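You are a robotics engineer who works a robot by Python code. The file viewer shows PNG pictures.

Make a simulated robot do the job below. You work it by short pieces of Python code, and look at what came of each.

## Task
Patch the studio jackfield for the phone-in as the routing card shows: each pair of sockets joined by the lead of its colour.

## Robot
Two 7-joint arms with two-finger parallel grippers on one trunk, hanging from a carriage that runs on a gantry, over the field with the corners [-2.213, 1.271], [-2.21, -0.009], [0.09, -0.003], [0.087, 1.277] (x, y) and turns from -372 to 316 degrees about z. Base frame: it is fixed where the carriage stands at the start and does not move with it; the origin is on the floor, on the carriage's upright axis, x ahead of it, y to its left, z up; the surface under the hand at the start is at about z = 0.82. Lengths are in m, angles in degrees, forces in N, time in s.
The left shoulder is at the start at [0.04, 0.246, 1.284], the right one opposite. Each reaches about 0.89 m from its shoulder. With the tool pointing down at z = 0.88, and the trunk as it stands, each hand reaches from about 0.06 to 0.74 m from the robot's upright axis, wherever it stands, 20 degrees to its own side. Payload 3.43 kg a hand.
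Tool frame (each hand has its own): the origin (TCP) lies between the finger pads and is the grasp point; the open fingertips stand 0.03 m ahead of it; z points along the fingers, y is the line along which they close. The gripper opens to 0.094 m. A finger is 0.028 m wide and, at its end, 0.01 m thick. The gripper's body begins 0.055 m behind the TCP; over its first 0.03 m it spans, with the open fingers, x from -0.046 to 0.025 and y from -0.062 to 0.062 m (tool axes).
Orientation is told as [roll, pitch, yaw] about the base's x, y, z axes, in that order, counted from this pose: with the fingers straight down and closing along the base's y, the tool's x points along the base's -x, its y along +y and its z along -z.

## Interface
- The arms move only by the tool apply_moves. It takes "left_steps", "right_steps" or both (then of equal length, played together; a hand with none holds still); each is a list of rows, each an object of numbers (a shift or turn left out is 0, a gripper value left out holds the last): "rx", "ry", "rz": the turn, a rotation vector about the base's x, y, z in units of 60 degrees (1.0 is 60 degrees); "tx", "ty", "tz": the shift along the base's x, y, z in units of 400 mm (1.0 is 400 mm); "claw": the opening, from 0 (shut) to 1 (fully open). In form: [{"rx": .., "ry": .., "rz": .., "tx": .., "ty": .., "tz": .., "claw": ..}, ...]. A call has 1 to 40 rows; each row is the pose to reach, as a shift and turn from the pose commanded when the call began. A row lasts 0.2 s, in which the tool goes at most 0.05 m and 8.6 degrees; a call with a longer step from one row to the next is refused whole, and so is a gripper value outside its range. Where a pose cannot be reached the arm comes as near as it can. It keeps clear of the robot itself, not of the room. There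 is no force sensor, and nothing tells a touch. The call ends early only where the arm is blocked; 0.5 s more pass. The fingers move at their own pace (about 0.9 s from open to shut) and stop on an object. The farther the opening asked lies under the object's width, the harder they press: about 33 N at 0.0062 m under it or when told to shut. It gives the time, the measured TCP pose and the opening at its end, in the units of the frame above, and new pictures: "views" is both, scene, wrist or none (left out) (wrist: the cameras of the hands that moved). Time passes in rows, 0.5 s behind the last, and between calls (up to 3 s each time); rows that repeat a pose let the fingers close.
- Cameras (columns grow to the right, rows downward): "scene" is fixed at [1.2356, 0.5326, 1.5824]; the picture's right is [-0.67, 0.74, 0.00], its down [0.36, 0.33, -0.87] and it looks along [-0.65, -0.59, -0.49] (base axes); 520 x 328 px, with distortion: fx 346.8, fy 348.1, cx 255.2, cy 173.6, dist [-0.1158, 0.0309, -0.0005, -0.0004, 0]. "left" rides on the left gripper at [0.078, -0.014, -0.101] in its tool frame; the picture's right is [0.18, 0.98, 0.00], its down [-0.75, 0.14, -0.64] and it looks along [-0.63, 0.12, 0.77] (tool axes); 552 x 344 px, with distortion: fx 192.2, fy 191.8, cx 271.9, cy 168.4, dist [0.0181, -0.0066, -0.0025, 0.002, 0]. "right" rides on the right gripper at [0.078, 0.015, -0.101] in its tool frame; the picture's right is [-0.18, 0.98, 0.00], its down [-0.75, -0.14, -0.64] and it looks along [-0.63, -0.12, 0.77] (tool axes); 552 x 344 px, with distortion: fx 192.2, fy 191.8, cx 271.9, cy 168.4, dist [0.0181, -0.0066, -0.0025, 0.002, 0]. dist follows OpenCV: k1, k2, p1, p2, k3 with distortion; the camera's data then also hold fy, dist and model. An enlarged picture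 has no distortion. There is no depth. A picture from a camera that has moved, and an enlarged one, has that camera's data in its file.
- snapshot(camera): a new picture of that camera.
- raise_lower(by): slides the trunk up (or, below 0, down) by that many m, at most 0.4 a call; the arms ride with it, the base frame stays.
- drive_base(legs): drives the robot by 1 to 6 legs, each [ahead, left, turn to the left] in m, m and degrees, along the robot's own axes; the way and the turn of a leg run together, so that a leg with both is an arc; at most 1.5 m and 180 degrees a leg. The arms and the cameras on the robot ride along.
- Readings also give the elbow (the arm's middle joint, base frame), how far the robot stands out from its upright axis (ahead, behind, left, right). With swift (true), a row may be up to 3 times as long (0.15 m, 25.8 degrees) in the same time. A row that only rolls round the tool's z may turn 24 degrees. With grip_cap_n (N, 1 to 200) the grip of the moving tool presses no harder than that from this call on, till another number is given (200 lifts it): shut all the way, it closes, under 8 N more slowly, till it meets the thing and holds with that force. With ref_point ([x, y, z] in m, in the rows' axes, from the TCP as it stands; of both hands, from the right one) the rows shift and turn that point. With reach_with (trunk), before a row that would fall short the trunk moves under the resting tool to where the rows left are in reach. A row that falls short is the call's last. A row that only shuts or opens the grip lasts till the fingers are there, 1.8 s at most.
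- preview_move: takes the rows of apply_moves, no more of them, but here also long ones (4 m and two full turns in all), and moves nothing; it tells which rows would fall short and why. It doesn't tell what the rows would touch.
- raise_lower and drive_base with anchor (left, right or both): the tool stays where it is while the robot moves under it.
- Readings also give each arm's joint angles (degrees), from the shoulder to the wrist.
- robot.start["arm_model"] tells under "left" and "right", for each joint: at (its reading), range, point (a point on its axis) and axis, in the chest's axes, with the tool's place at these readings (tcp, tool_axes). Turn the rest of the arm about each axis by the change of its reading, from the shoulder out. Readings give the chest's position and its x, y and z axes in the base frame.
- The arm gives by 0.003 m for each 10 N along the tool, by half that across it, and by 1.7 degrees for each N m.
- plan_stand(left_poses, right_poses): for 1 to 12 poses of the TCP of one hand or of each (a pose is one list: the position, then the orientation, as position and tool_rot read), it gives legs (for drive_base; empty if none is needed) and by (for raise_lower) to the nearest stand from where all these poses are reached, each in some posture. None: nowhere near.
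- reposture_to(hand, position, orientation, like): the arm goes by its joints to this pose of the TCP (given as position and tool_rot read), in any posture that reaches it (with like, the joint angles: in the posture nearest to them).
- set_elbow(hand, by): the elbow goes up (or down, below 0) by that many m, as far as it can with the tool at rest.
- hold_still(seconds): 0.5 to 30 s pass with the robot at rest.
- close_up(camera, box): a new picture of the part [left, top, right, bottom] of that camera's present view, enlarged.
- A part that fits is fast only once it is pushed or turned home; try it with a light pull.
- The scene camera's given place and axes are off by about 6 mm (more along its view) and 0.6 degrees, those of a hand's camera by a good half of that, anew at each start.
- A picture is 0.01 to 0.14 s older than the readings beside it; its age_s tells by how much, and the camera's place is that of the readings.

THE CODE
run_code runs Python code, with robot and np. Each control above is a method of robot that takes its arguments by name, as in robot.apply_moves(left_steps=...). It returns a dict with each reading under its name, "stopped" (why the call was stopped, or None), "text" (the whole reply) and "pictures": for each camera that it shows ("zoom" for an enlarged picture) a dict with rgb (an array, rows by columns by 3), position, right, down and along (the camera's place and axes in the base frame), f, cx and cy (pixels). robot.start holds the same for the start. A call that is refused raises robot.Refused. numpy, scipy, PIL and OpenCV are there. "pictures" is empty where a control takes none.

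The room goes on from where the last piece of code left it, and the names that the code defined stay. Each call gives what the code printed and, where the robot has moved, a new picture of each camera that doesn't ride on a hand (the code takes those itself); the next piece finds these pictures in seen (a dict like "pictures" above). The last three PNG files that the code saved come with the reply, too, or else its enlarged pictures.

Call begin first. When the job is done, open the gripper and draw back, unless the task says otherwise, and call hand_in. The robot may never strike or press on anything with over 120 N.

Request:
begin()

```text
The code runs in /workdir/runs/start0.
time_s: 0.0
left_position: [0.5343, 0.3995, 1.3081]
left_tool_rot: [0.0, 0.0, 0.1]
left_width: 0.0939
left_joint angles: [139.9, -4.0, 127.3, 69.7, 83.7, 56.8, -141.5]
left_elbow: [0.2724, 0.2451, 1.5336]
right_position: [0.3787, -0.3843, 1.2938]
right_tool_rot: [0.0, 0.0, 0.0]
right_width: 0.0941
right_joint angles: [-4.7, 137.2, 23.1, 111.6, -82.0, 48.6, 127.3]
right_elbow: [0.0917, -0.467, 1.5381]
trunk travel left (down, up): [-0.437, 0.344]
robot x, y, heading: [-0.004, -0.0011, -0.0]
stands out: [0.588, 0.094, 0.503, 0.551]
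chest position: [-0.0001, -0.0009, 1.2836]
chest axes: [[1.0, 0.0, 0.0], [0.0, 1.0, 0.0], [0.0, 0.0, 1.0]]
at 0 s; pictures: scene
```

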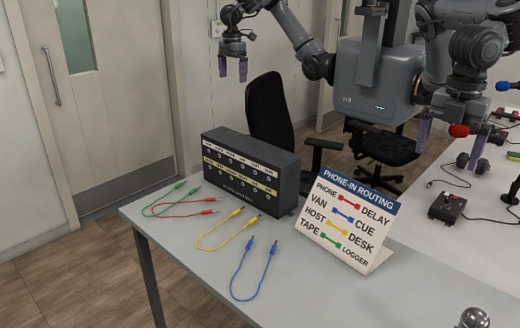

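```python
from PIL import Image
import cv2
print(robot.start.keys())
print(robot.start['arm_model'])
def save(p,name,scale=1):
    im=Image.fromarray(np.asarray(p['rgb']).astype(np.uint8))
    if scale!=1: im=im.resize((int(im.width*scale),int(im.height*scale)),Image.LANCZOS)
    im.save(name)
r=robot.close_up(camera='scene',box=[190,115,310,225]); z1=r['pictures']['zoom']; save(z1,'a.png')
print({k:v for k,v in z1.items() if k!='rgb'}, z1['rgb'].shape)
r=robot.close_up(camera='scene',box=[285,160,410,280]); save(r['pictures']['zoom'],'b.png')
r=robot.close_up(camera='scene',box=[125,170,305,310]); save(r['pictures']['zoom'],'c.png')
```

```text
dict_keys(['stopped', 'text', 'time_s', 'left_position', 'left_tool_rot', 'left_width', 'left_joint angles', 'left_elbow', 'right_position', 'right_tool_rot', 'right_width', 'right_joint angles', 'right_elbow', 'trunk travel left (down, up)', 'robot x, y, heading', 'stands out', 'chest position', 'chest axes', 'pictures', 'arm_model'])
{'left': {'at': [139.92, -4.03, 127.3, 69.67, 83.65, 56.77, -141.45], 'range': [[-66.0, 170.0], [-23.0, 147.0], [-147.0, 147.0], [2.0, 144.0], [-84.0, 84.0], [-115.0, 115.0], [-172.0, 172.0]], 'point': [[0.04, 0.1732, 0.0], [0.04, 0.2462, 0.0], [0.1053, 0.239, 0.0776], [0.2732, 0.2472, 0.2478], [0.4824, 0.4402, 0.2568], [0.5335, 0.3995, 0.2139], [0.5335, 0.3995, 0.1589]], 'axis': [[0.0, -1.0, 0.0], [-0.7652, 0.0, 0.6438], [-0.6422, 0.0702, -0.7633], [-0.5813, 0.6044, 0.5447], [-0.4286, 0.3415, -0.8364], [0.6231, 0.7821, 0.0], [0.0, -0.0001, 1.0]], 'slides': [False, False, False, False, False, False, False], 'tcp': [0.5335, 0.3995, 0.0239], 'tool_axes': [[-1.0, -0.0001, 0.0], [-0.0001, 1.0, 0.0001], [0.0, 0.0001, -1.0]]}, 'right': {'at': [-4.67, 137.24, 23.12, 111.58, -82.04, 48.62, 127.35], 'range':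 [[-66.0, 170.0], [-23.0, 147.0], [-147.0, 147.0], [2.0, 144.0], [-84.0, 84.0], [-115.0, 115.0], [-172.0, 172.0]], 'point': [[0.04, -0.1732, 0.0], [0.04, -0.2462, 0.0], [0.0461, -0.3152, 0.0744], [0.0896, -0.4672, 0.2539], [0.3429, -0.3371, 0.2514], [0.3784, -0.3837, 0.1998], [0.3784, -0.3838, 0.1448]], 'axis': [[0.0, -1.0, 0.0], [-0.9967, 0.0, 0.0814], [0.0597, -0.6789, 0.7318], [-0.3405, 0.6753, 0.6543], [0.4007, -0.5253, 0.7507], [0.7952, 0.6063, -0.0002], [0.0002, -0.0006, -1.0]], 'slides': [False, False, False, False, False, False, False], 'tcp': [0.3785, -0.3838, 0.0098], 'tool_axes': [[-1.0, 0.0004, -0.0002], [0.0004, 1.0, -0.0006], [0.0002, -0.0006, -1.0]]}}
{'position': array([1.2356, 0.5326, 1.5824]), 'right': array([-0.6724,  0.7402,  0.    ]), 'down': array([ 0.36  ,  0.3271, -0.8737]), 'along': array([-0.6467, -0.5875, -0.4864]), 'f': 1029.3, 'cx': 275.5, 'cy': 174.3, 'age_s': 0.102} (327, 520, 3)
at 0 s; pictures: a.png, b.png, c.png
```

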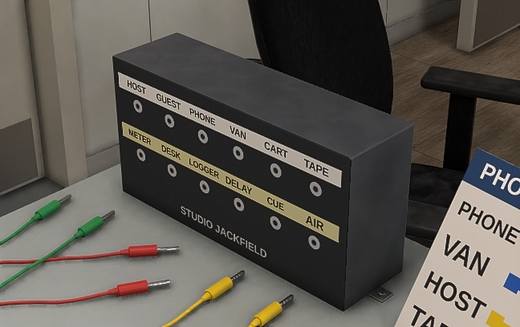

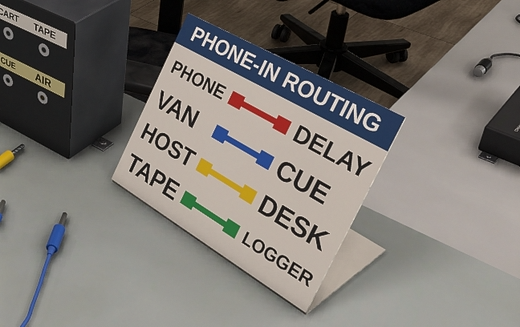

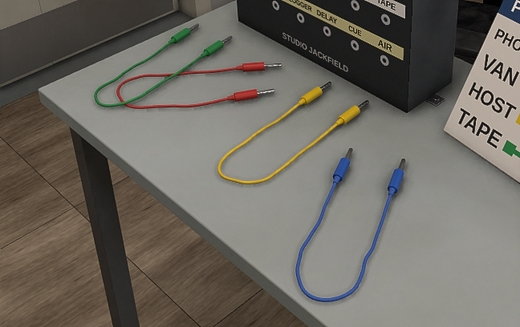

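```python
from scipy.spatial.transform import Rotation as Rot
np.set_printoptions(precision=4,suppress=True,linewidth=150)
def info(p): return {k:v for k,v in p.items() if k!='rgb'}
def ray(p,u,v):
    f=p['f']; fy=p.get('fy',f)
    if 'dist' in p and p['dist'] is not None:
        K=np.array([[f,0,p['cx']],[0,fy,p['cy']],[0,0,1.]])
        x,y=cv2.undistortPoints(np.array([[[u,v]]],float),K,np.array(p['dist'],float))[0,0]
    else: x,y=(u-p['cx'])/f,(v-p['cy'])/fy
    d=np.array(p['along'])+x*np.array(p['right'])+y*np.array(p['down'])
    return np.array(p['position'],float),d/np.linalg.norm(d)
def onz(p,u,v,z):
    o,d=ray(p,u,v); return o+d*(z-o[2])/d[2]
def proj(p,X):
    X=np.atleast_2d(X)-np.array(p['position'])
    c=np.stack([X@np.array(p['right']),X@np.array(p['down']),X@np.array(p['along'])],1)
    f=p['f']; fy=p.get('fy',f)
    K=np.array([[f,0,p['cx']],[0,fy,p['cy']],[0,0,1.]])
    d=np.array(p['dist'],float) if p.get('dist') is not None else np.zeros(5)
    return cv2.projectPoints(c,np.zeros(3),np.zeros(3),K,d)[0][:,0]
S=robot.snapshot(camera='scene')['pictures']['scene']; print(info(S))
for n,(u,v) in dict(fl=(123,190),fr=(344,311),br=(402,271)).items(): print(n,onz(z1,u,v,0.82))
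for n,(u,v) in dict(g1=(179,186),g2=(193,192),r1=(210,199),r2=(207,212),y1=(235,213),y2=(252,221),b1=(249,245),b2=(273,250),tc=(119,209),cardL=(295,228),cardR=(365,275),cardB=(395,252),bl=(243,300),yl=(203,248),gl=(146,213)).items(): print(n,onz(S,u,v,0.825))
L=robot.snapshot(camera='left')['pictures']['left']; R=robot.snapshot(camera='right')['pictures']['right']
print(info(L),info(R))
save(L,'a.png',2);save(R,'b.png',2);save(S,'c.png',2)
```

```text
{'position': array([1.2356, 0.5326, 1.5824]), 'right': array([-0.6724,  0.7402,  0.    ]), 'down': array([ 0.36  ,  0.3271, -0.8737]), 'along': array([-0.6467, -0.5875, -0.4864]), 'f': 346.8, 'cx': 255.2, 'cy': 173.6, 'fy': 348.1, 'dist': array([-0.1158,  0.0309, -0.0005, -0.0004,  0.    ]), 'model': 'radial', 'age_s': 0.102}
fl [ 0.4093 -0.5234  0.82  ]
fr [ 0.4211 -0.0936  0.82  ]
br [ 0.3028 -0.0921  0.82  ]
g1 [ 0.5257 -0.549   0.825 ]
g2 [ 0.5155 -0.4674  0.825 ]
r1 [ 0.5027 -0.3761  0.825 ]
r2 [ 0.5692 -0.3175  0.825 ]
y1 [ 0.5026 -0.2353  0.825 ]
y2 [ 0.4961 -0.1548  0.825 ]
b1 [ 0.5988 -0.0734  0.825 ]
b2 [0.5645 0.0008 0.825 ]
tc [ 0.7889 -0.5828  0.825 ]
cardL [ 0.4246 -0.0149  0.825 ]
cardR [0.4676 0.2786 0.825 ]
cardB [0.3096 0.3061 0.825 ]
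bl [0.7768 0.0707 0.825 ]
yl [ 0.7112 -0.1739  0.825 ]
gl [ 0.7308 -0.4823  0.825 ]
{'position': array([0.4568, 0.3844, 1.4091]), 'right': array([-0.1832,  0.9831,  0.0001]), 'down': array([0.7534, 0.1403, 0.6424]), 'along': array([ 0.6315,  0.1178, -0.7664]), 'f': 192.2, 'cx': 271.9, 'cy': 168.4, 'fy': 191.8, 'dist': array([ 0.0181, -0.0066, -0.0025,  0.002 ,  0.    ]), 'model': 'radial', 'age_s': 0.111} {'position': array([ 0.3013, -0.3696,  1.3956]), 'right': array([ 0.1839,  0.9829, -0.0005]), 'down': array([ 0.7534, -0.1406,  0.6424]), 'along': array([ 0.6313, -0.1185, -0.7664]), 'f': 192.2, 'cx': 271.9, 'cy': 168.4, 'fy': 191.8, 'dist': array([ 0.0181, -0.0066, -0.0025,  0.002 ,  0.    ]), 'model': 'radial', 'age_s': 0.095}
at 0 s; pictures: a.png, b.png, c.png
```

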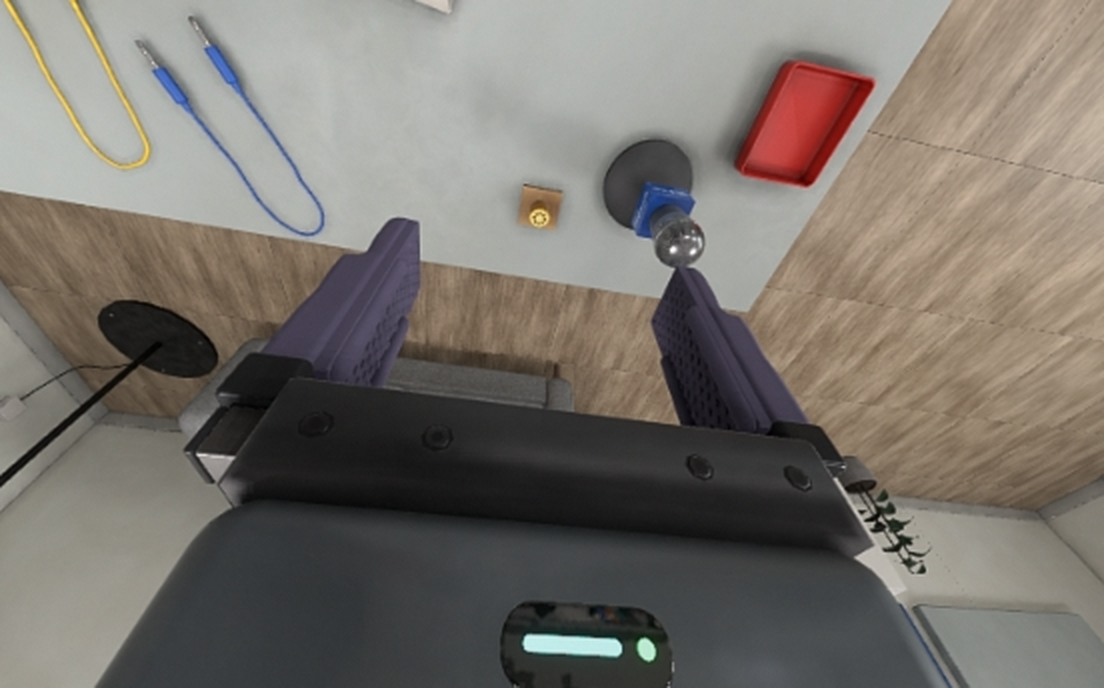

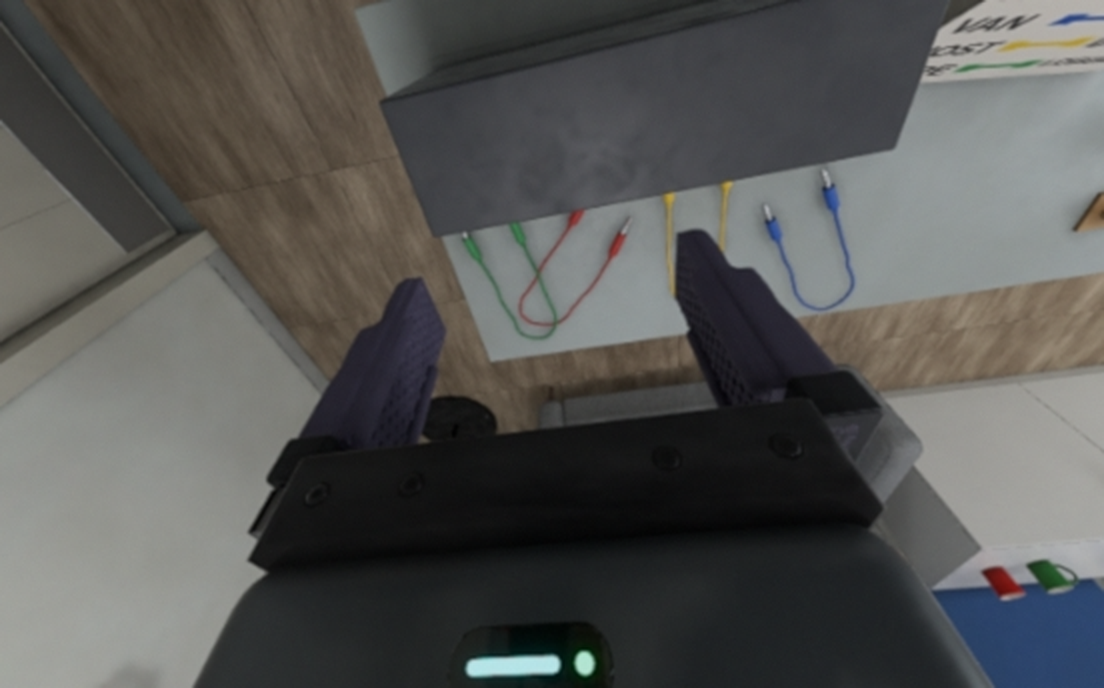

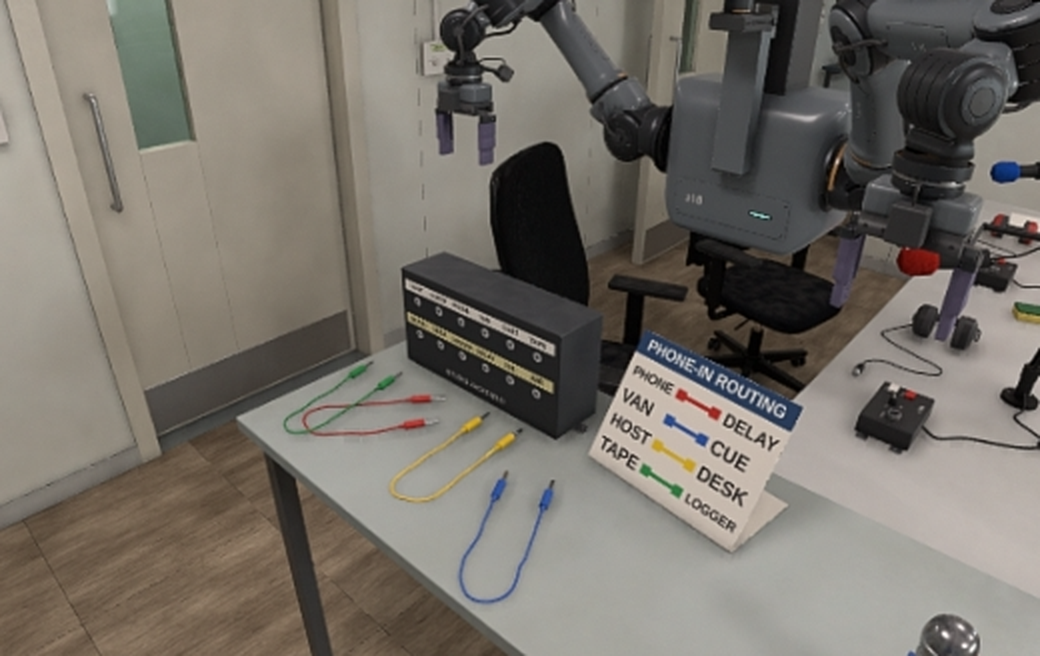

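```python
R0=np.diag([-1.,1,-1])
ST=dict(robot.start)
def upd(r):
    for k,v in r.items():
        if k not in('pictures',): ST[k]=v
    return r
def rpy2R(e): return Rot.from_euler('xyz',e,degrees=True).as_matrix()@R0
def R2rpy(Rm): return Rot.from_matrix(Rm@R0.T).as_euler('xyz',degrees=True)
def pose(h): return np.array(ST[h+'_position'],float),rpy2R(ST[h+'_tool_rot'])
def Rz(a): return Rot.from_euler('z',a,degrees=True).as_matrix()
def Ry(a): return Rot.from_euler('y',a,degrees=True).as_matrix()
def Rx(a): return Rot.from_euler('x',a,degrees=True).as_matrix()
def Rt(tilt,az=0):
    # camera on the +x side (turned by az), fingers leaning toward -x by tilt
    return Rz(az)@Ry(tilt)@Rz(180)@R0
def mkrows(h,wps,step=0.03,astep=7,claw=None,start=None):
    p0,Q0=pose(h) if start is None else start
    rows=[];pa,Qa=p0,Q0
    for (p,Q) in wps:
        p=np.array(p,float) if p is not None else pa
        if Q is None: Q=Qa
        rv=Rot.from_matrix(Q@Qa.T).as_rotvec()
        n=max(1,int(np.ceil(max(np.linalg.norm(p-pa)/step,np.degrees(np.linalg.norm(rv))/astep))))
        for i in range(1,n+1):
            s=i/n; pp=pa+(p-pa)*s; QQ=Rot.from_rotvec(rv*s).as_matrix()@Qa
            w=np.degrees(Rot.from_matrix(QQ@Q0.T).as_rotvec())/60; t=(pp-p0)/0.4
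            row=dict(rx=w[0],ry=w[1],rz=w[2],tx=t[0],ty=t[1],tz=t[2])
            if claw is not None: row['claw']=claw
            rows.append({k:float(v) for k,v in row.items()})
        pa,Qa=p,Q
    return rows
def show(h):
    print(h,'p',ST[h+'_position'],'rot',ST[h+'_tool_rot'],'w',ST[h+'_width'],'j',ST[h+'_joint angles'],'el',ST[h+'_elbow'],'chest',ST['chest position'][2],'stop',ST['stopped'])
def move(h,wps,step=0.03,astep=7,claw=None,quiet=False,**kw):
    rows=mkrows(h,wps,step,astep,claw)
    assert len(rows)<=40,len(rows)
    r=upd(robot.apply_moves(**{h+'_steps':rows},**kw))
    if not quiet: show(h)
    if r['stopped']: print('STOPPED',r['text'])
    return r
def prev(h,wps,step=0.05,astep=15):
    r=robot.preview_move(**{h+'_steps':mkrows(h,wps,step,astep)}); print(r['text']); return r
print(Rt(30))
prev('right',[([0.5,-0.35,1.25],Rz(90)@R0),([0.6,-0.31,1.15],Rz(175)@R0),([0.58,-0.31,1.02],Rt(30))])
```

```text
[[ 0.866 -0.    -0.5  ]
 [-0.    -1.     0.   ]
 [-0.5    0.    -0.866]]
right hand would fall short: row 11, 12, 13, 14, 15 (row 11: joint 2, 5 at its end (1 is at the shoulder); short by 0.008 m and 4.0 degrees; the last pose is in reach with the trunk moved by 0.1 m; with reach_with the robot looks for a place from which the rows are in reach)
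at 0 s; pictures: scene
```

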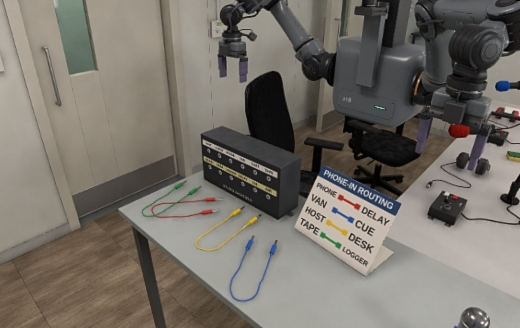

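```python
from scipy.optimize import least_squares
AM=robot.start['arm_model']
def fk(h,q,full=False):
    m=AM[h]; Rm=np.eye(3); t=np.zeros(3); pts=[]
    for i in range(7):
        a=np.array(m['axis'][i]); a=a/np.linalg.norm(a); p=np.array(m['point'][i])
        pts.append(Rm@p+t)
        Ri=Rot.from_rotvec(a*np.radians(q[i]-m['at'][i])).as_matrix()
        t=t+Rm@(p-Ri@p); Rm=Rm@Ri
    P=Rm@np.array(m['tcp'])+t; Q=Rm@np.array(m['tool_axes']).T
    return (P,Q,np.array(pts)) if full else (P,Q)
def ik(h,P,Q,chest,q0,w=0.002):
    rg=np.array(AM[h]['range']); mid=rg.mean(1); hw=(rg[:,1]-rg[:,0])/2
    def res(q):
        p,Qq=fk(h,q)
        return np.r_[(p+chest-P)*10,Rot.from_matrix(Qq@Q.T).as_rotvec()*3,w*10*((q-mid)/hw)**3]
    s=least_squares(res,np.clip(q0,rg[:,0]+.1,rg[:,1]-.1),bounds=(rg[:,0],rg[:,1]),x_scale=50,max_nfev=60)
    q=s.x; e=np.linalg.norm(s.fun[:6]); mg=np.minimum(q-rg[:,0],rg[:,1]-q)
    return q,e,mg.min()
rng=np.random.default_rng(0)
def allik(h,P,Q,chest,n=14):
    rg=np.array(AM[h]['range']); out=[]
    for i in range(n):
        q,e,mg=ik(h,P,Q,chest,rng.uniform(rg[:,0],rg[:,1]))
        if e<0.01 and not any(np.abs(q-o[0]).max()<8 for o in out): out.append((q,mg))
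    return out
for cz in (1.2836,1.4,1.15):
    ch=np.array([0,0,cz])
    for P in ([0.45,-0.31,0.93],[0.52,-0.31,0.85]):
        print(cz,P)
        for q,mg in allik('right',np.array(P),Rt(25),ch): print('   ',q.round(0),round(mg),(fk('right',q,True)[2][3]+ch).round(2))
```

```text
1.2836 [0.45, -0.31, 0.93]
    [ 104.   33. -136.   84.  -71.   34.  -46.] 11 [ 0.33 -0.41  1.33]
    [107. -17. 140.  88.  56.  41.  24.] 6 [ 0.36 -0.17  1.36]
1.2836 [0.52, -0.31, 0.85]
    [ 88.  -5. 139.  50.  67.  46.  45.] 8 [ 0.38 -0.24  1.25]
    [  87.   16. -140.   48.  -70.   44.  -60.] 7 [ 0.37 -0.32  1.24]
1.4 [0.45, -0.31, 0.93]
    [  84.   29. -128.   68.  -69.   26.  -52.] 15 [ 0.34 -0.39  1.35]
    [ 87. -15. 134.  71.  60.  32.  33.] 8 [ 0.37 -0.18  1.36]
1.4 [0.52, -0.31, 0.85]
    [ 44.   1.  -2.  23.  44. -93. 135.] 21 [ 0.3  -0.25  1.18]
1.15 [0.45, -0.31, 0.93]
    [126. -16. 143.  96.  57.  54.  22.] 4 [ 0.32 -0.17  1.32]
    [-59. 147.  42.  91. -80.  44. -48.] 0 [ 0.3  -0.41  1.28]
    [ 125.   30. -145.   93.  -73.   48.  -45.] 2 [ 0.3 -0.4  1.3]
1.15 [0.52, -0.31, 0.85]
    [108.  -9. 143.  70.  64.  54.  37.] 4 [ 0.37 -0.21  1.23]
    [ 108.   20. -146.   67.  -72.   51.  -55.] 1 [ 0.36 -0.34  1.22]
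at 0 s; pictures: none, as the robot has not moved
```

```python
tests=[([0.44,-0.48,0.99],0),([0.44,-0.14,0.99],0),([0.44,-0.41,0.92],0),([0.44,-0.2,0.92],0),([0.53,-0.54,0.85],10),([0.57,-0.32,0.85],-30),([0.59,-0.07,0.85],10),([0.57,0.0,0.85],10),([0.52,-0.3,1.0],0)]
for tilt in (25,):
  for bx in (0,0.08):
    for cz in (1.33,1.4,1.47):
        ch=np.array([bx,0,cz])
        for name,q0 in (('dn',[44,1,-2,50,44,-93,135]),('dn2',[30,30,0,60,0,-90,90]),('upA',[84,29,-128,68,-69,26,-52]),('upB',[87,-15,134,71,60,32,33])):
            o=[]
            for P,az in tests:
                q,e,mg=ik('right',np.array(P),Rt(tilt,az),ch,np.array(q0,float))
                o.append('%3d'%mg if e<0.01 else '  X')
            print(tilt,bx,cz,name,' '.join(o),q.round(0),(fk('right',q,True)[2][3]+ch).round(2))
```

```text
25 0 1.33 dn   X   X   X   X   X  11   X   X   X [  69.   -0.  -24.    2.   76. -115.  104.] [ 0.37 -0.23  1.23]
25 0 1.33 dn2   X   X   X   X   X  11   X   X   X [  69.   -0.  -24.    2.   76. -115.  104.] [ 0.37 -0.23  1.23]
25 0 1.33 upA   3  18  10  17   X   X   X   X   3 [ 103.   19. -143.   65.  -72.   48.  -54.] [ 0.36 -0.34  1.38]
25 0 1.33 upB  18   X  16   X   X   X   X   X   5 [104. -10. 142.  67.  65.  52.  39.] [ 0.37 -0.21  1.39]
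25 0 1.4 dn   X   X   X   X   X   X   X   X   X [  64.   -1.  -25.    2.   84. -115.   97.] [ 0.36 -0.23  1.28]
25 0 1.4 dn2   X   X   X   X   X   X   X   X   X [  64.   -1.  -25.    2.   84. -115.   97.] [ 0.36 -0.23  1.28]
25 0 1.4 upA   8  18  12  17   X   X   X   X   6 [  93.   18. -140.   55.  -71.   44.  -57.] [ 0.37 -0.33  1.39]
25 0 1.4 upB  18   X  18   0   X   X   X   X   7 [ 93.  -8. 139.  58.  66.  47.  43.] [ 0.38 -0.22  1.4 ]
25 0 1.47 dn   X   X   6   X   X   X   X   X   0 [  53.    1.  -21.   15.   84. -111.  100.] [ 0.33 -0.24  1.29]
25 0 1.47 dn2   X   X   6   1   X   X   X   X   X [  31.    5.    1.   59.    4. -115.  172.] [ 0.24 -0.27  1.2 ]
25 0 1.47 upA  11  17  14  16   X   X   X   X   5 [  81.   12. -142.   40.  -68.   47.  -60.] [ 0.37 -0.3   1.39]
25 0 1.47 upB  17   X  18   1   X   X   X   X   6 [ 81.  -3. 140.  41.  67.  47.  49.] [ 0.37 -0.25  1.4 ]
25 0.08 1.33 dn   X   X   X   X   4   X   3   1   X [  64.    0.  -25.    2.   84. -115.   96.] [ 0.44 -0.23  1.21]
25 0.08 1.33 dn2   X   X   X   X   4   X   3   1   X [  12.    4.    4.   96.    2. -115.  172.] [ 0.22 -0.27  1.01]
25 0.08 1.33 upA   3  20   9  18   7  18   X   X  10 [ 108.   34. -136.   90.  -71.   34.  -42.] [ 0.41 -0.42  1.4 ]
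25 0.08 1.33 upB  18   X  11   X  15   8   X   X   4 [112. -18. 142.  93.  54.  42.  22.] [ 0.43 -0.16  1.43]
25 0.08 1.4 dn   X   X   X   X  24  17   5   X   X [  60.   -0.  -24.    2.   84. -115.   97.] [ 0.43 -0.23  1.25]
25 0.08 1.4 dn2   X   X   X   X  24  17   5   X   X [  13.    4.    3.   87.    3. -115.  172.] [ 0.23 -0.27  1.08]
25 0.08 1.4 upA   7  20  13  18   X  17   X   X  14 [  96.   33. -132.   82.  -70.   29.  -45.] [ 0.42 -0.41  1.41]
25 0.08 1.4 upB  20   X  13   X   X   0   X   X   5 [101. -18. 140.  86.  55.  36.  25.] [ 0.45 -0.16  1.44]
25 0.08 1.47 dn   X   X   1   0   X   0   X   X   X [  50.    2.  -24.   13.   84. -115.   99.] [ 0.4  -0.24  1.27]
25 0.08 1.47 dn2   X   X   1   0   X   0   X   X   X [  15.    4.    3.   79.    4. -115.  172.] [ 0.24 -0.27  1.15]
25 0.08 1.47 upA  11  19  16  18   X   X   X   X  15 [  85.   30. -128.   72.  -69.   24.  -49.] [ 0.42 -0.39  1.42]
25 0.08 1.47 upB  21   X  15   X   X   X   X   X   6 [ 89. -16. 135.  75.  58.  31.  31.] [ 0.45 -0.17  1.44]
at 0 s; pictures: none, as the robot has not moved
```

```python
def ikw(h,P,Q,base,q0):
    bx,by,hd,cz=base; B=Rz(hd)
    return ik(h,B.T@(np.array(P)-[bx,by,0]),B.T@Q,np.array([0,0,cz]),np.array(q0,float))
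def elw(h,q,base):
    bx,by,hd,cz=base
    return Rz(hd)@fk(h,q,True)[2][3]+[bx,by,cz]
for tilt in (22,):
  for hd in (10,20,35,50):
    for cz in (1.28,1.35,1.42):
        base=(0.08,0.0,hd,cz)
        for name,q0 in (('upA',[84,29,-128,68,-69,26,-52]),('upB',[87,-15,134,71,60,32,33])):
            o=[]
            for P,az in tests:
                q,e,mg=ikw('right',P,Rt(tilt,az),base,q0)
                o.append('%3d'%mg if e<0.01 else '  X')
            print(tilt,hd,cz,name,' '.join(o),q.round(0),elw('right',q,base).round(2))
```

```text
22 10 1.28 upA   X  17   0  14   7  16  17  18   7 [ 120.   54. -139.  105.  -77.   29.  -38.] [ 0.4  -0.46  1.37]
22 10 1.28 upB  26   X  19   X  23  12   X   X   9 [121. -13. 136. 109.  50.  39.  12.] [ 0.45 -0.13  1.43]
22 10 1.35 upA   0  18   7  16  13  19  16  17   9 [ 106.   54. -132.  100.  -74.   22.  -39.] [ 0.42 -0.46  1.39]
22 10 1.35 upB  25   X  19   X  21  14   0   X  10 [110. -13. 136. 104.  51.  31.  15.] [ 0.47 -0.13  1.44]
22 10 1.42 upA   5  19  14  18  21  22   6   0  13 [  92.   53. -125.   93.  -71.   16.  -42.] [ 0.43 -0.45  1.41]
22 10 1.42 upB  23   X  19   0  12  13   9   1  11 [ 98. -12. 135.  96.  54.  25.  20.] [ 0.48 -0.13  1.45]
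22 20 1.28 upA   X  12  27  10   5  14  17  19   0 [ 132.   72. -147.  112.  -84.   23.  -38.] [ 0.41 -0.48  1.34]
22 20 1.28 upB  29   X  26   0  24  14   2   X  16 [119.  -7. 127. 116.  51.  34.   6.] [ 0.48 -0.1   1.43]
22 20 1.35 upA  31  14  11  14  14  20  18  18   2 [ 105.   74. -127.  107.  -81.   15.  -40.] [ 0.42 -0.48  1.36]
22 20 1.35 upB  29   X  21   0  21  14   3   0  17 [108.  -5. 129. 111.  53.  26.   9.] [ 0.51 -0.1   1.44]
22 20 1.42 upA  22  17  18  19  22  25  18  18   9 [  86.   71. -118.  100.  -74.   10.  -42.] [ 0.44 -0.46  1.4 ]
22 20 1.42 upB  23   X  19   2  16  14   7   2  16 [ 96.  -4. 130. 103.  55.  19.  14.] [ 0.52 -0.1   1.44]
22 35 1.28 upA  15   0  22   8  39  34  15  17   X [ 125.   87. -147.  110.  -84.   14.  -36.] [ 0.48 -0.43  1.28]
22 35 1.28 upB  27   1  23   8  21  16  10   4  19 [117.   8. 114. 124.  51.  29.  -5.] [ 0.54 -0.07  1.42]
22 35 1.35 upA  25   8  30  17  35  30  18  20  24 [ -7. 115. -38. 119. -52.  21. -35.] [ 0.47 -0.42  1.47]
22 35 1.35 upB  32   6  21  11  15  12  12   7  24 [106.  12. 121. 119.  52.  21.  -1.] [ 0.57 -0.07  1.43]
22 35 1.42 upA  35  16  40  24  35  34  21  21  26 [-13. 101. -33. 111. -57.  12. -39.] [ 0.48 -0.43  1.46]
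22 35 1.42 upB  21   4  15   9  10  11  14   8  20 [ 94.  13. 126. 111.  55.  13.   5.] [ 0.58 -0.08  1.42]
22 50 1.28 upA  16   X  23   3  23  35  12  15  13 [ 28. 134. -79. 127. -52.  26. -42.] [ 0.44 -0.37  1.47]
22 50 1.28 upB  31   X  24   3  40  25  15  11  16 [119.  28. 101. 128.  49.  27. -16.] [ 0.6  -0.05  1.41]
22 50 1.35 upA  27   2  30  12  48  46  20  20  21 [ 19. 124. -82. 123. -39.  20. -39.] [ 0.49 -0.36  1.51]
22 50 1.35 upB  35   2  28  13   0   5  14  12  21 [112.  35. 113. 122.  46.  19. -13.] [ 0.62 -0.08  1.44]
22 50 1.42 upA  26  11  40  23  47  58  25  25  28 [ 10. 113. -81. 116. -32.  16. -37.] [ 0.53 -0.35  1.52]
22 50 1.42 upB  38  11   3   9  10   2  16  15  21 [ 99.  39. 126. 115.  46.  13.  -8.] [ 0.63 -0.09  1.44]
at 0 s; pictures: none, as the robot has not moved
```

```python
upd(robot.raise_lower(by=0.136)); show('right'); show('left'); print(ST['robot x, y, heading'],ST['chest position'])
for n,(u,v) in dict(red=(458,130),blue=(505,87),chair=(268,73)).items():
    for z in (1.3,1.2,1.1,1.0): print(n,onz(S,u,v,z))
r=robot.close_up(camera='scene',box=[340,0,520,230]); save(r['pictures']['zoom'],'a.png',1.5)
```

```text
right p [0.3799, -0.3834, 1.4296] rot [0.0, 0.0, 0.0] w 0.0941 j [-4.7, 137.2, 23.1, 111.6, -82.0, 48.6, 127.3] el [0.0914, -0.4668, 1.6753] chest 1.4204 stop None
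left p [0.5329, 0.4004, 1.4441] rot [0.0, 0.0, 0.1] w 0.0939 j [140.0, -4.1, 127.2, 69.9, 83.5, 56.7, -141.6] el [0.2725, 0.2455, 1.6681] chest 1.4204 stop None
[-0.004, -0.0011, -0.0] [0.0003, -0.0004, 1.4204]
red [0.3989 0.397  1.3   ]
red [0.1026 0.349  1.2   ]
red [-0.1936  0.301   1.1   ]
red [-0.4899  0.253   1.    ]
blue [-0.1614  0.4164  1.3   ]
blue [-0.6561  0.3753  1.2   ]
blue [-1.1508  0.3341  1.1   ]
blue [-1.6455  0.293   1.    ]
chair [ 0.2881 -0.2668  1.3   ]
chair [-0.0475 -0.5498  1.2   ]
chair [-0.383  -0.8329  1.1   ]
chair [-0.7185 -1.1159  1.    ]
at 2 s; pictures: scene, a.png
```

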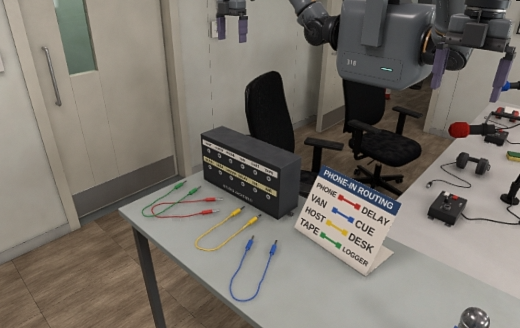

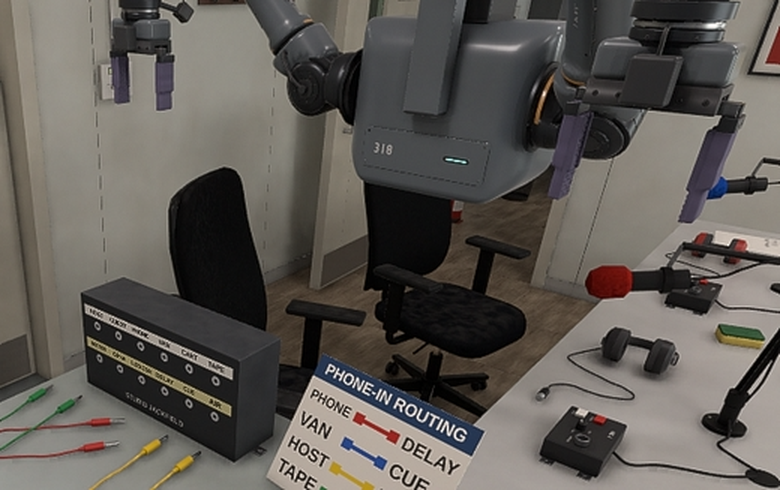

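```python
r=upd(robot.drive_base(legs=[[0.08,0.0,0],[0,0,35]])); print(r['text'])
def base():
    c=ST['chest position']; return (c[0],c[1],ST['robot x, y, heading'][2],c[2])
print(base())
q,e,mg=ikw('right',[0.60,-0.31,1.05],Rt(35),base(),[-13,101,-33,111,-57,12,-39]); print(q,e,mg)
```

```text
time_s: 5.0
left_position: [0.2865, 0.6336, 1.4438]
left_tool_rot: [0.0, 0.1, 35.1]
left_width: 0.0939
left_joint angles: [140.0, -4.0, 127.4, 69.6, 83.6, 56.8, -141.4]
left_elbow: [0.161, 0.36, 1.6652]
right_position: [0.6096, -0.0961, 1.4296]
right_tool_rot: [-0.1, -0.1, 35.1]
right_width: 0.0941
right_joint angles: [-4.7, 137.3, 23.1, 111.5, -82.1, 48.6, 127.3]
right_elbow: [0.4194, -0.3289, 1.6757]
trunk travel left (down, up): [-0.573, 0.208]
robot x, y, heading: [0.0747, -0.0018, 35.1]
stands out: [0.588, 0.094, 0.503, 0.551]
chest position: [0.0797, 0.0008, 1.4193]
chest axes: [[0.8178, 0.5756, 0.0], [-0.5756, 0.8178, -0.0001], [0.0, 0.0001, 1.0]]
(0.0797, 0.0008, 35.1, 1.4193)
[-51.1559 121.7139  -8.3297  90.7939 -50.1104  47.468  -42.5466] 0.0002542066825651323 14.844122146800203
at 5 s; pictures: scene
```

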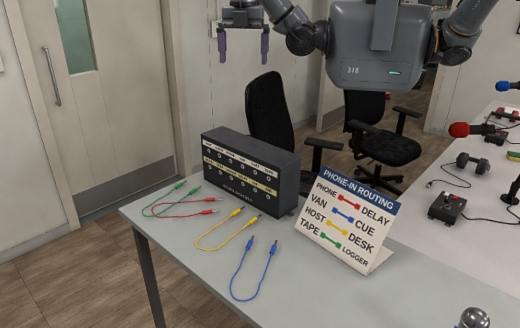

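```python
wp=[([0.60,-0.2,1.33],Rz(110)@R0),([0.60,-0.31,1.2],Rt(5,-5)),([0.60,-0.31,1.10],Rt(10))]
r=prev('right',wp)
```

```text
every row is in reach
at 5 s; pictures: scene
```

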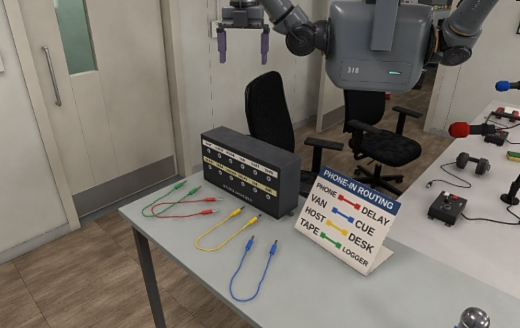

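```python
move('right',wp)
def snap(c): return robot.snapshot(camera=c)['pictures'][c]
def zoom(c,box): return robot.close_up(camera=c,box=[float(b) for b in box])['pictures']['zoom']
A=snap('right'); print(info(A))
def saveR(p,name,scale=2):
    im=Image.fromarray(np.asarray(p['rgb']).astype(np.uint8)); im=im.resize((int(im.width*scale),int(im.height*scale)),Image.LANCZOS); im.save(name)
saveR(A,'a.png')
```

```text
right p [0.5997, -0.3105, 1.0989] rot [0.2, -10.0, -179.9] w 0.0941 j [3.3, 114.0, -39.2, 113.6, -55.3, 17.0, -38.8] el [0.4531, -0.4278, 1.5368] chest 1.4195 stop None
{'position': array([ 0.6932, -0.3245,  1.1847]), 'right': array([-0.1766, -0.9837,  0.0349]), 'down': array([-0.631 ,  0.1404,  0.763 ]), 'along': array([-0.7554,  0.1127, -0.6454]), 'f': 192.2, 'cx': 271.9, 'cy': 168.4, 'fy': 191.8, 'dist': array([ 0.0181, -0.0066, -0.0025,  0.002 ,  0.    ]), 'model': 'radial', 'age_s': 0.115}
at 10 s; pictures: scene, a.png
```

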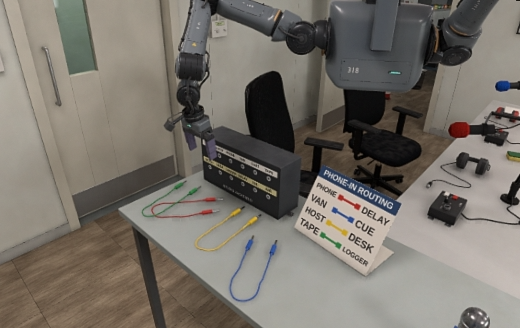

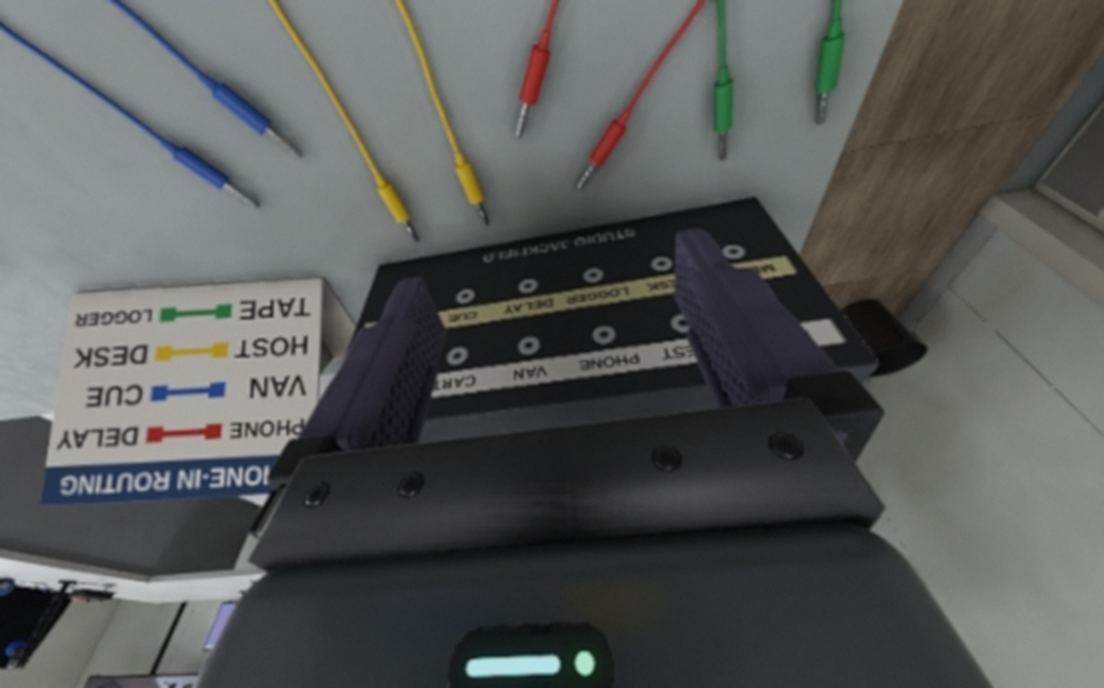

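```python
def tri(obs):
    M=np.zeros((3,3));b=np.zeros(3);rs=[]
    for p,u,v in obs:
        o,d=ray(p,u,v); N=np.eye(3)-np.outer(d,d); M+=N; b+=N@o; rs.append((o,N))
    X=np.linalg.solve(M,b); return X,[round(float(np.linalg.norm(N@(X-o))*1000),1) for o,N in rs]
zs=dict(T1=(138,106),T2=(169,121),T3=(203,136),T4=(238,153),T5=(276,170),T6=(316,189),B1=(141,156),B2=(172,171),B3=(204,186),B4=(239,204),B5=(275,223),B6=(314,242))
As=dict(T3=(603,334),T4=(528,345),T5=(456,355),B1=(734,252),B2=(661,264),B3=(593,275),B4=(528,286),B5=(465,296))
for k in As: print(k,*tri([(z1,*zs[k]),(A,As[k][0]/2-.25,As[k][1]/2-.25)]))
Z=zoom('right',[215,110,345,190]); print(info(Z),Z['rgb'].shape); saveR(Z,'a.png',1.6)
Z2=zoom('scene',[135,175,225,230]); saveR(Z2,'b.png',1.8)
Z3=zoom('right',[235,10,330,100]); saveR(Z3,'c.png',1.6)
```

```text
T3 [ 0.4238 -0.337   0.971 ] [8.1, 8.1]
T4 [ 0.4269 -0.2699  0.9724] [6.8, 6.8]
T5 [ 0.429  -0.2034  0.9737] [6.6, 6.6]
B1 [ 0.4238 -0.4705  0.894 ] [9.9, 9.9]
B2 [ 0.4264 -0.402   0.8964] [9.3, 9.3]
B3 [ 0.4292 -0.3359  0.8993] [9.1, 9.1]
B4 [ 0.4289 -0.2703  0.8984] [8.0, 8.0]
B5 [ 0.4309 -0.2047  0.8989] [6.8, 6.8]
{'position': array([ 0.6932, -0.3245,  1.1847]), 'right': array([-0.1766, -0.9837,  0.0349]), 'down': array([-0.631 ,  0.1404,  0.763 ]), 'along': array([-0.7554,  0.1127, -0.6454]), 'f': 817.6, 'cx': 242.1, 'cy': 251.1, 'age_s': 0.115} (347, 552, 3)
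at 10 s; pictures: a.png, b.png, c.png
```

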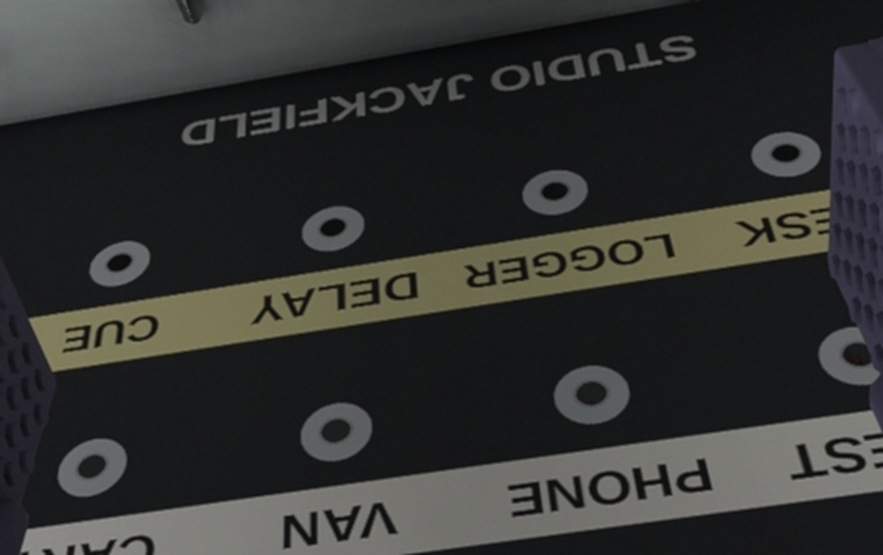

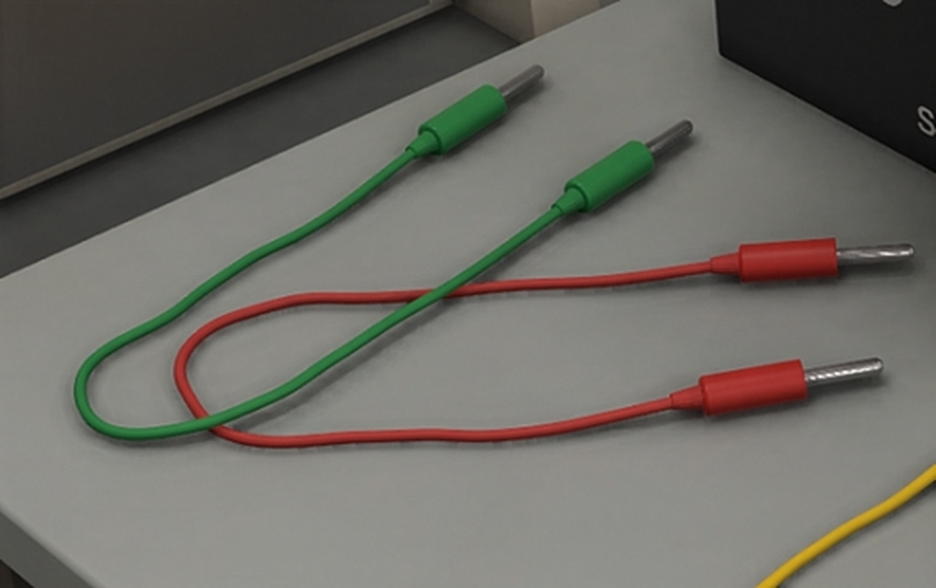

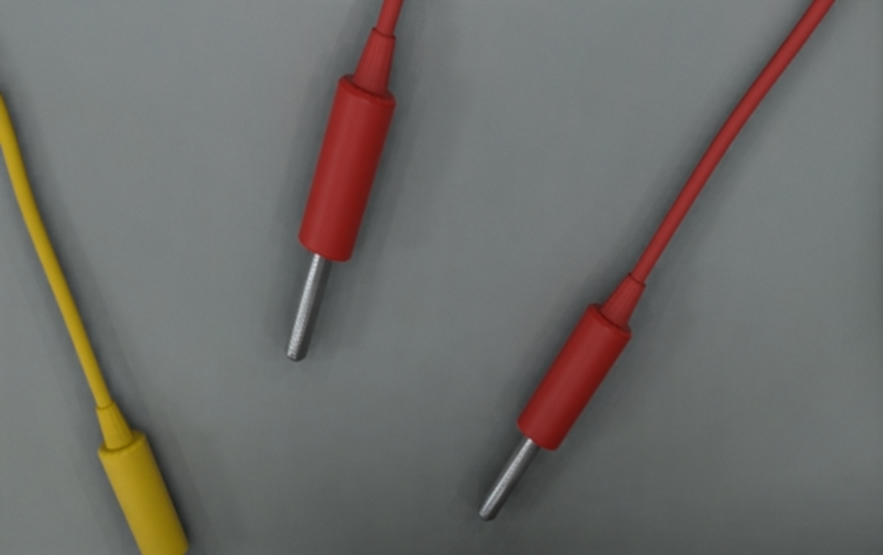

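```python
SK={}
for i in range(6):
    SK['T%d'%(i+1)]=np.array([0.425+0.002*(i-2),-0.336+0.0665*(i-2),0.975]); SK['B%d'%(i+1)]=np.array([0.425+0.002*(i-2),-0.336+0.0665*(i-2),0.902])
def ring(Z,uv,rpx):
    g=cv2.GaussianBlur(cv2.cvtColor(np.asarray(Z['rgb']).astype(np.uint8),cv2.COLOR_RGB2GRAY).astype(np.float32),(0,0),1.0)
    K=3; g=cv2.resize(g,None,fx=K,fy=K,interpolation=cv2.INTER_CUBIC)
    best=None
    u,v=(np.array(uv)*K).astype(int); R_=int(rpx*K*2.0)
    sub=g[max(0,v-R_):max(1,v+R_),max(0,u-R_):max(1,u+R_)]
    if sub.size<100: return None
    lo=np.percentile(sub,25)
    for hi in (np.percentile(sub,90),np.percentile(sub,96),lo+50):
        m=(g>(lo+hi)/2).astype(np.uint8)
        cs,hh=cv2.findContours(m,cv2.RETR_CCOMP,cv2.CHAIN_APPROX_NONE)
        for i,c in enumerate(cs):
            if hh[0][i][3]!=-1 or hh[0][i][2]==-1 or len(c)<40: continue
            (cx,cy),(a,b),an=cv2.fitEllipse(c)
            if not(0.55*rpx*K<max(a,b)/2<1.6*rpx*K): continue
            if abs(cv2.contourArea(c)/(np.pi*a*b/4)-1)>0.02: continue
            pts=c[:,0].astype(float)-[cx,cy]; t=np.radians(an); x=pts@[np.cos(t),np.sin(t)]; y=pts@[-np.sin(t),np.cos(t)]
            if np.std(np.hypot(x/a*2,y/b*2))>0.025: continue
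            kids=[cs[j] for j in range(len(cs)) if hh[0][j][3]==i and len(cs[j])>15]
            if not kids: continue
            (ix,iy),(ia,ib),_=cv2.fitEllipse(max(kids,key=len))
            d=np.hypot(cx/K-uv[0],cy/K-uv[1])
            if d<2.6*rpx and(best is None or d<best['d']):
                f=lambda s:(s+0.5)/K-0.5
                best=dict(d=d,out=np.array([f(cx),f(cy)]),inn=np.array([f(ix),f(iy)]),ro=max(a,b)/2/K,ri=max(ia,ib)/2/K)
        if best: break
    return best
def zoom_at(c,P,X,size):
    uv=proj(P,X)[0]; dep=(np.array(X)-P['position'])@P['along']; H,W=P['rgb'].shape[:2]
    h=max(size/dep*P['f']/2,H/12); w=h*W/H
    if dep<0.02 or not(8<uv[0]<W-8 and 8<uv[1]<H-8): return None
    return zoom(c,[max(0,uv[0]-w),max(0,uv[1]-h),min(W,uv[0]+w),min(H,uv[1]+h)])
OBS=[]; VIEWS=[]
def survey(c,keys=None):
    P=snap(c); VIEWS.append((c,P,pose(c) if c!='scene' else None)); vi=len(VIEWS)-1; got=[]
    for k in keys or SK:
        Z=zoom_at(c,P,SK[k],0.06)
        if Z is None: continue
        dep=(SK[k]-Z['position'])@Z['along']
        b=ring(Z,proj(Z,SK[k])[0],0.0095/dep*Z['f'])
        if b: OBS.append(dict(vi=vi,c=c,k=k,Z=info(Z),b=b)); got.append((k,round(b['ro']*dep/Z['f']*1000,1),round(b['ri']*dep/Z['f']*1000,1)))
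    print(c,vi,got); return P
survey('right')
for P_,Q_ in [([0.56,-0.33,1.0],Rt(25)),([0.54,-0.43,0.99],Rt(22,-20)),([0.54,-0.22,0.99],Rt(22,20))]:
    move('right',[(P_,Q_)]); P=survey('right')
saveR(P,'a.png')
```

```text
right 0 [('B1', np.float64(10.3), np.float64(4.5)), ('B2', np.float64(9.8), np.float64(4.3)), ('T3', np.float64(9.5), np.float64(4.3)), ('B3', np.float64(9.4), np.float64(4.2)), ('T4', np.float64(9.3), np.float64(4.2)), ('B4', np.float64(9.3), np.float64(4.2)), ('T5', np.float64(9.5), np.float64(4.3)), ('B5', np.float64(9.4), np.float64(4.2))]
right p [0.56, -0.3284, 1.0019] rot [-0.1, -24.8, 179.9] w 0.0941 j [-10.9, 94.0, -27.2, 97.2, -70.6, 15.8, -50.8] el [0.47, -0.4382, 1.4238] chest 1.4195 stop None
right 1 [('B1', np.float64(10.8), np.float64(4.7)), ('T3', np.float64(9.8), np.float64(4.2)), ('B3', np.float64(9.7), np.float64(4.2)), ('T4', np.float64(9.9), np.float64(4.2)), ('B4', np.float64(9.6), np.float64(4.2)), ('B6', np.float64(9.9), np.float64(4.3))]
right p [0.5424, -0.4306, 0.9881] rot [-0.2, -22.4, 160.3] w 0.0941 j [-7.5, 105.4, -57.2, 92.7, -38.3, 31.4, -37.0] el [0.4661, -0.4356, 1.4819] chest 1.4195 stop None
right 2 [('B1', np.float64(10.2), np.float64(4.6)), ('T2', np.float64(9.8), np.float64(4.1)), ('B2', np.float64(9.7), np.float64(4.2)), ('T3', np.float64(10.0), np.float64(4.2)), ('B3', np.float64(9.5), np.float64(4.1)), ('B6', np.float64(9.9), np.float64(4.0))]
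right p [0.5371, -0.2204, 0.9919] rot [0.2, -21.5, -160.2] w 0.0941 j [37.4, 79.3, -64.4, 107.8, -83.9, -2.2, -48.9] el [0.4978, -0.4086, 1.3532] chest 1.4193 stop None
right 3 [('T1', np.float64(11.8), np.float64(4.3)), ('B1', np.float64(10.5), np.float64(4.6)), ('T4', np.float64(9.9), np.float64(4.2)), ('B4', np.float64(9.5), np.float64(4.1)), ('T5', np.float64(9.7), np.float64(4.1)), ('B5', np.float64(9.5), np.float64(4.1)), ('B6', np.float64(9.9), np.float64(4.3))]
at 15 s; pictures: scene, a.png
```

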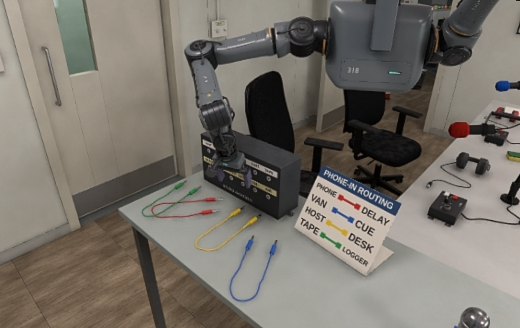

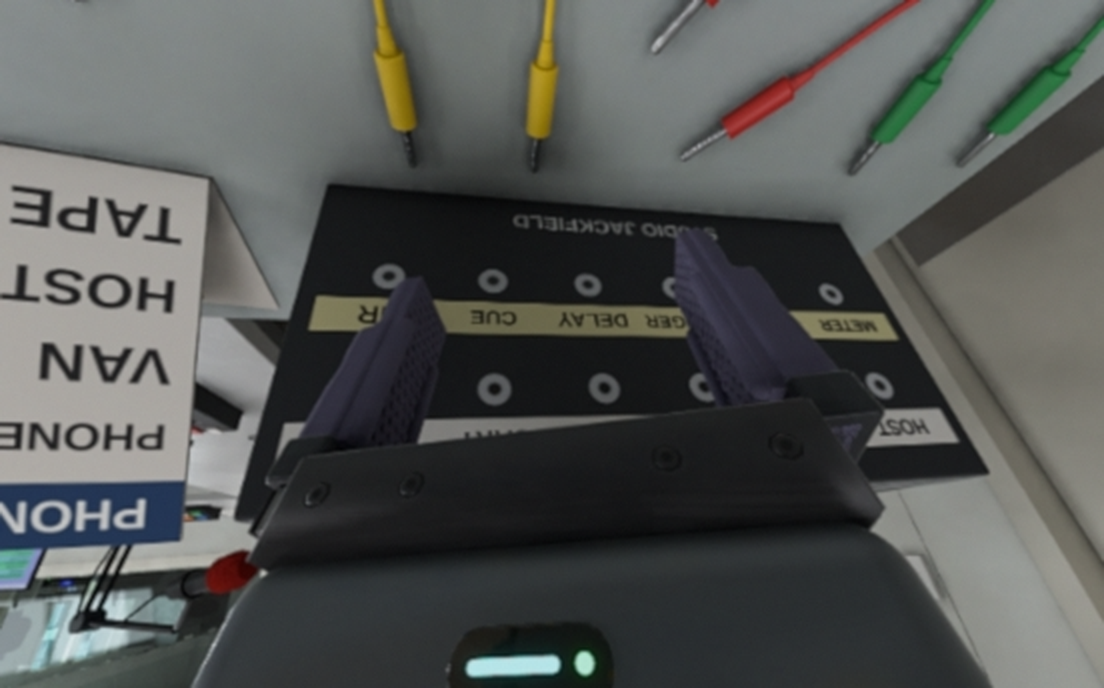

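```python
def survey(c,keys=None):
    P=snap(c); VIEWS.append((c,P,pose(c) if c!='scene' else None)); vi=len(VIEWS)-1; got=[]
    for k in keys or SK:
        Z=zoom_at(c,P,SK[k],0.06)
        if Z is None: continue
        dep=(SK[k]-Z['position'])@Z['along']
        b=ring(Z,proj(Z,SK[k])[0],0.0095/dep*Z['f'])
        if b: OBS.append(dict(vi=vi,c=c,k=k,Z=info(Z),b=b)); got.append(k)
    print(c,vi,got); return P
for P_,Q_ in [([0.50,-0.16,1.02],Rt(15,0)),([0.49,-0.22,0.95],Rt(22,-25)),([0.49,-0.30,0.93],Rt(22,0)),([0.49,-0.41,0.93],Rt(22,0)),([0.49,-0.46,1.0],Rt(22,0)),([0.50,-0.42,1.02],Rt(10,35)),([0.50,-0.34,1.05],Rt(5,-45)),([0.49,-0.31,1.0],Rt(22,0))]:
    move('right',[(P_,Q_)]); P=survey('right')
saveR(P,'a.png')
```

```text
right p [0.5001, -0.1584, 1.0183] rot [-0.1, -15.3, -179.9] w 0.0941 j [35.9, 81.9, -61.4, 123.4, -76.6, -4.7, -17.3] el [0.4911, -0.418, 1.3659] chest 1.4193 stop None
right 4 ['B2', 'T3', 'B3', 'T4', 'B4', 'T5', 'B5', 'T6', 'B6']
right p [0.4915, -0.2225, 0.9498] rot [0.0, -22.0, 154.7] w 0.0941 j [23.9, 89.2, -69.0, 112.7, -52.2, 4.9, -12.2] el [0.4711, -0.4399, 1.3925] chest 1.4193 stop None
right 5 ['B3', 'B5', 'B6']
right p [0.4889, -0.2981, 0.9303] rot [-0.2, -21.8, -179.7] w 0.0941 j [21.3, 89.4, -70.8, 106.1, -56.7, 3.3, -42.9] el [0.4668, -0.439, 1.3935] chest 1.4193 stop None
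right 6 ['B1', 'B3', 'B4', 'T6', 'B6']
right p [0.4901, -0.41, 0.93] rot [0.0, -22.3, -180.0] w 0.0941 j [15.2, 96.2, -76.2, 97.1, -47.1, 12.8, -55.1] el [0.455, -0.453, 1.4278] chest 1.4193 stop None
right 7 ['B2', 'B4', 'T5', 'B5', 'T6', 'B6']
right p [0.4889, -0.4596, 1.0019] rot [0.2, -21.9, -180.0] w 0.0941 j [19.8, 107.8, -81.3, 100.6, -47.6, 19.0, -60.3] el [0.4311, -0.4624, 1.4937] chest 1.4234 stop None
right 8 ['T1', 'B1', 'B2', 'T3', 'B3', 'T4', 'B4', 'T5', 'B5', 'T6', 'B6']
right p [0.5004, -0.4207, 1.0191] rot [-0.1, -10.1, -145.1] w 0.0941 j [18.1, 114.5, -78.4, 116.7, -38.6, 1.0, -84.3] el [0.4138, -0.4582, 1.5312] chest 1.4234 stop None
right 9 ['T1', 'B1', 'B2', 'T3', 'B3', 'T4', 'B4', 'B5']
right p [0.5017, -0.3425, 1.0494] rot [-0.1, -4.9, 135.0] w 0.0941 j [32.4, 118.6, -81.9, 127.4, -39.6, 0.4, -1.0] el [0.3794, -0.4737, 1.5386] chest 1.4207 stop None
right 10 ['T1', 'B1', 'T2', 'B2', 'T3', 'B3', 'T4', 'B4', 'T5', 'B5', 'B6']
right p [0.4905, -0.3087, 1.0012] rot [0.0, -21.9, -180.0] w 0.0941 j [24.6, 99.5, -68.8, 114.9, -60.5, 8.0, -40.8] el [0.4484, -0.4528, 1.4501] chest 1.4207 stop None
right 11 ['T1', 'B1', 'B2', 'T3', 'B3', 'T4', 'B4', 'B5', 'T6', 'B6']
at 28 s; pictures: scene, a.png
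```

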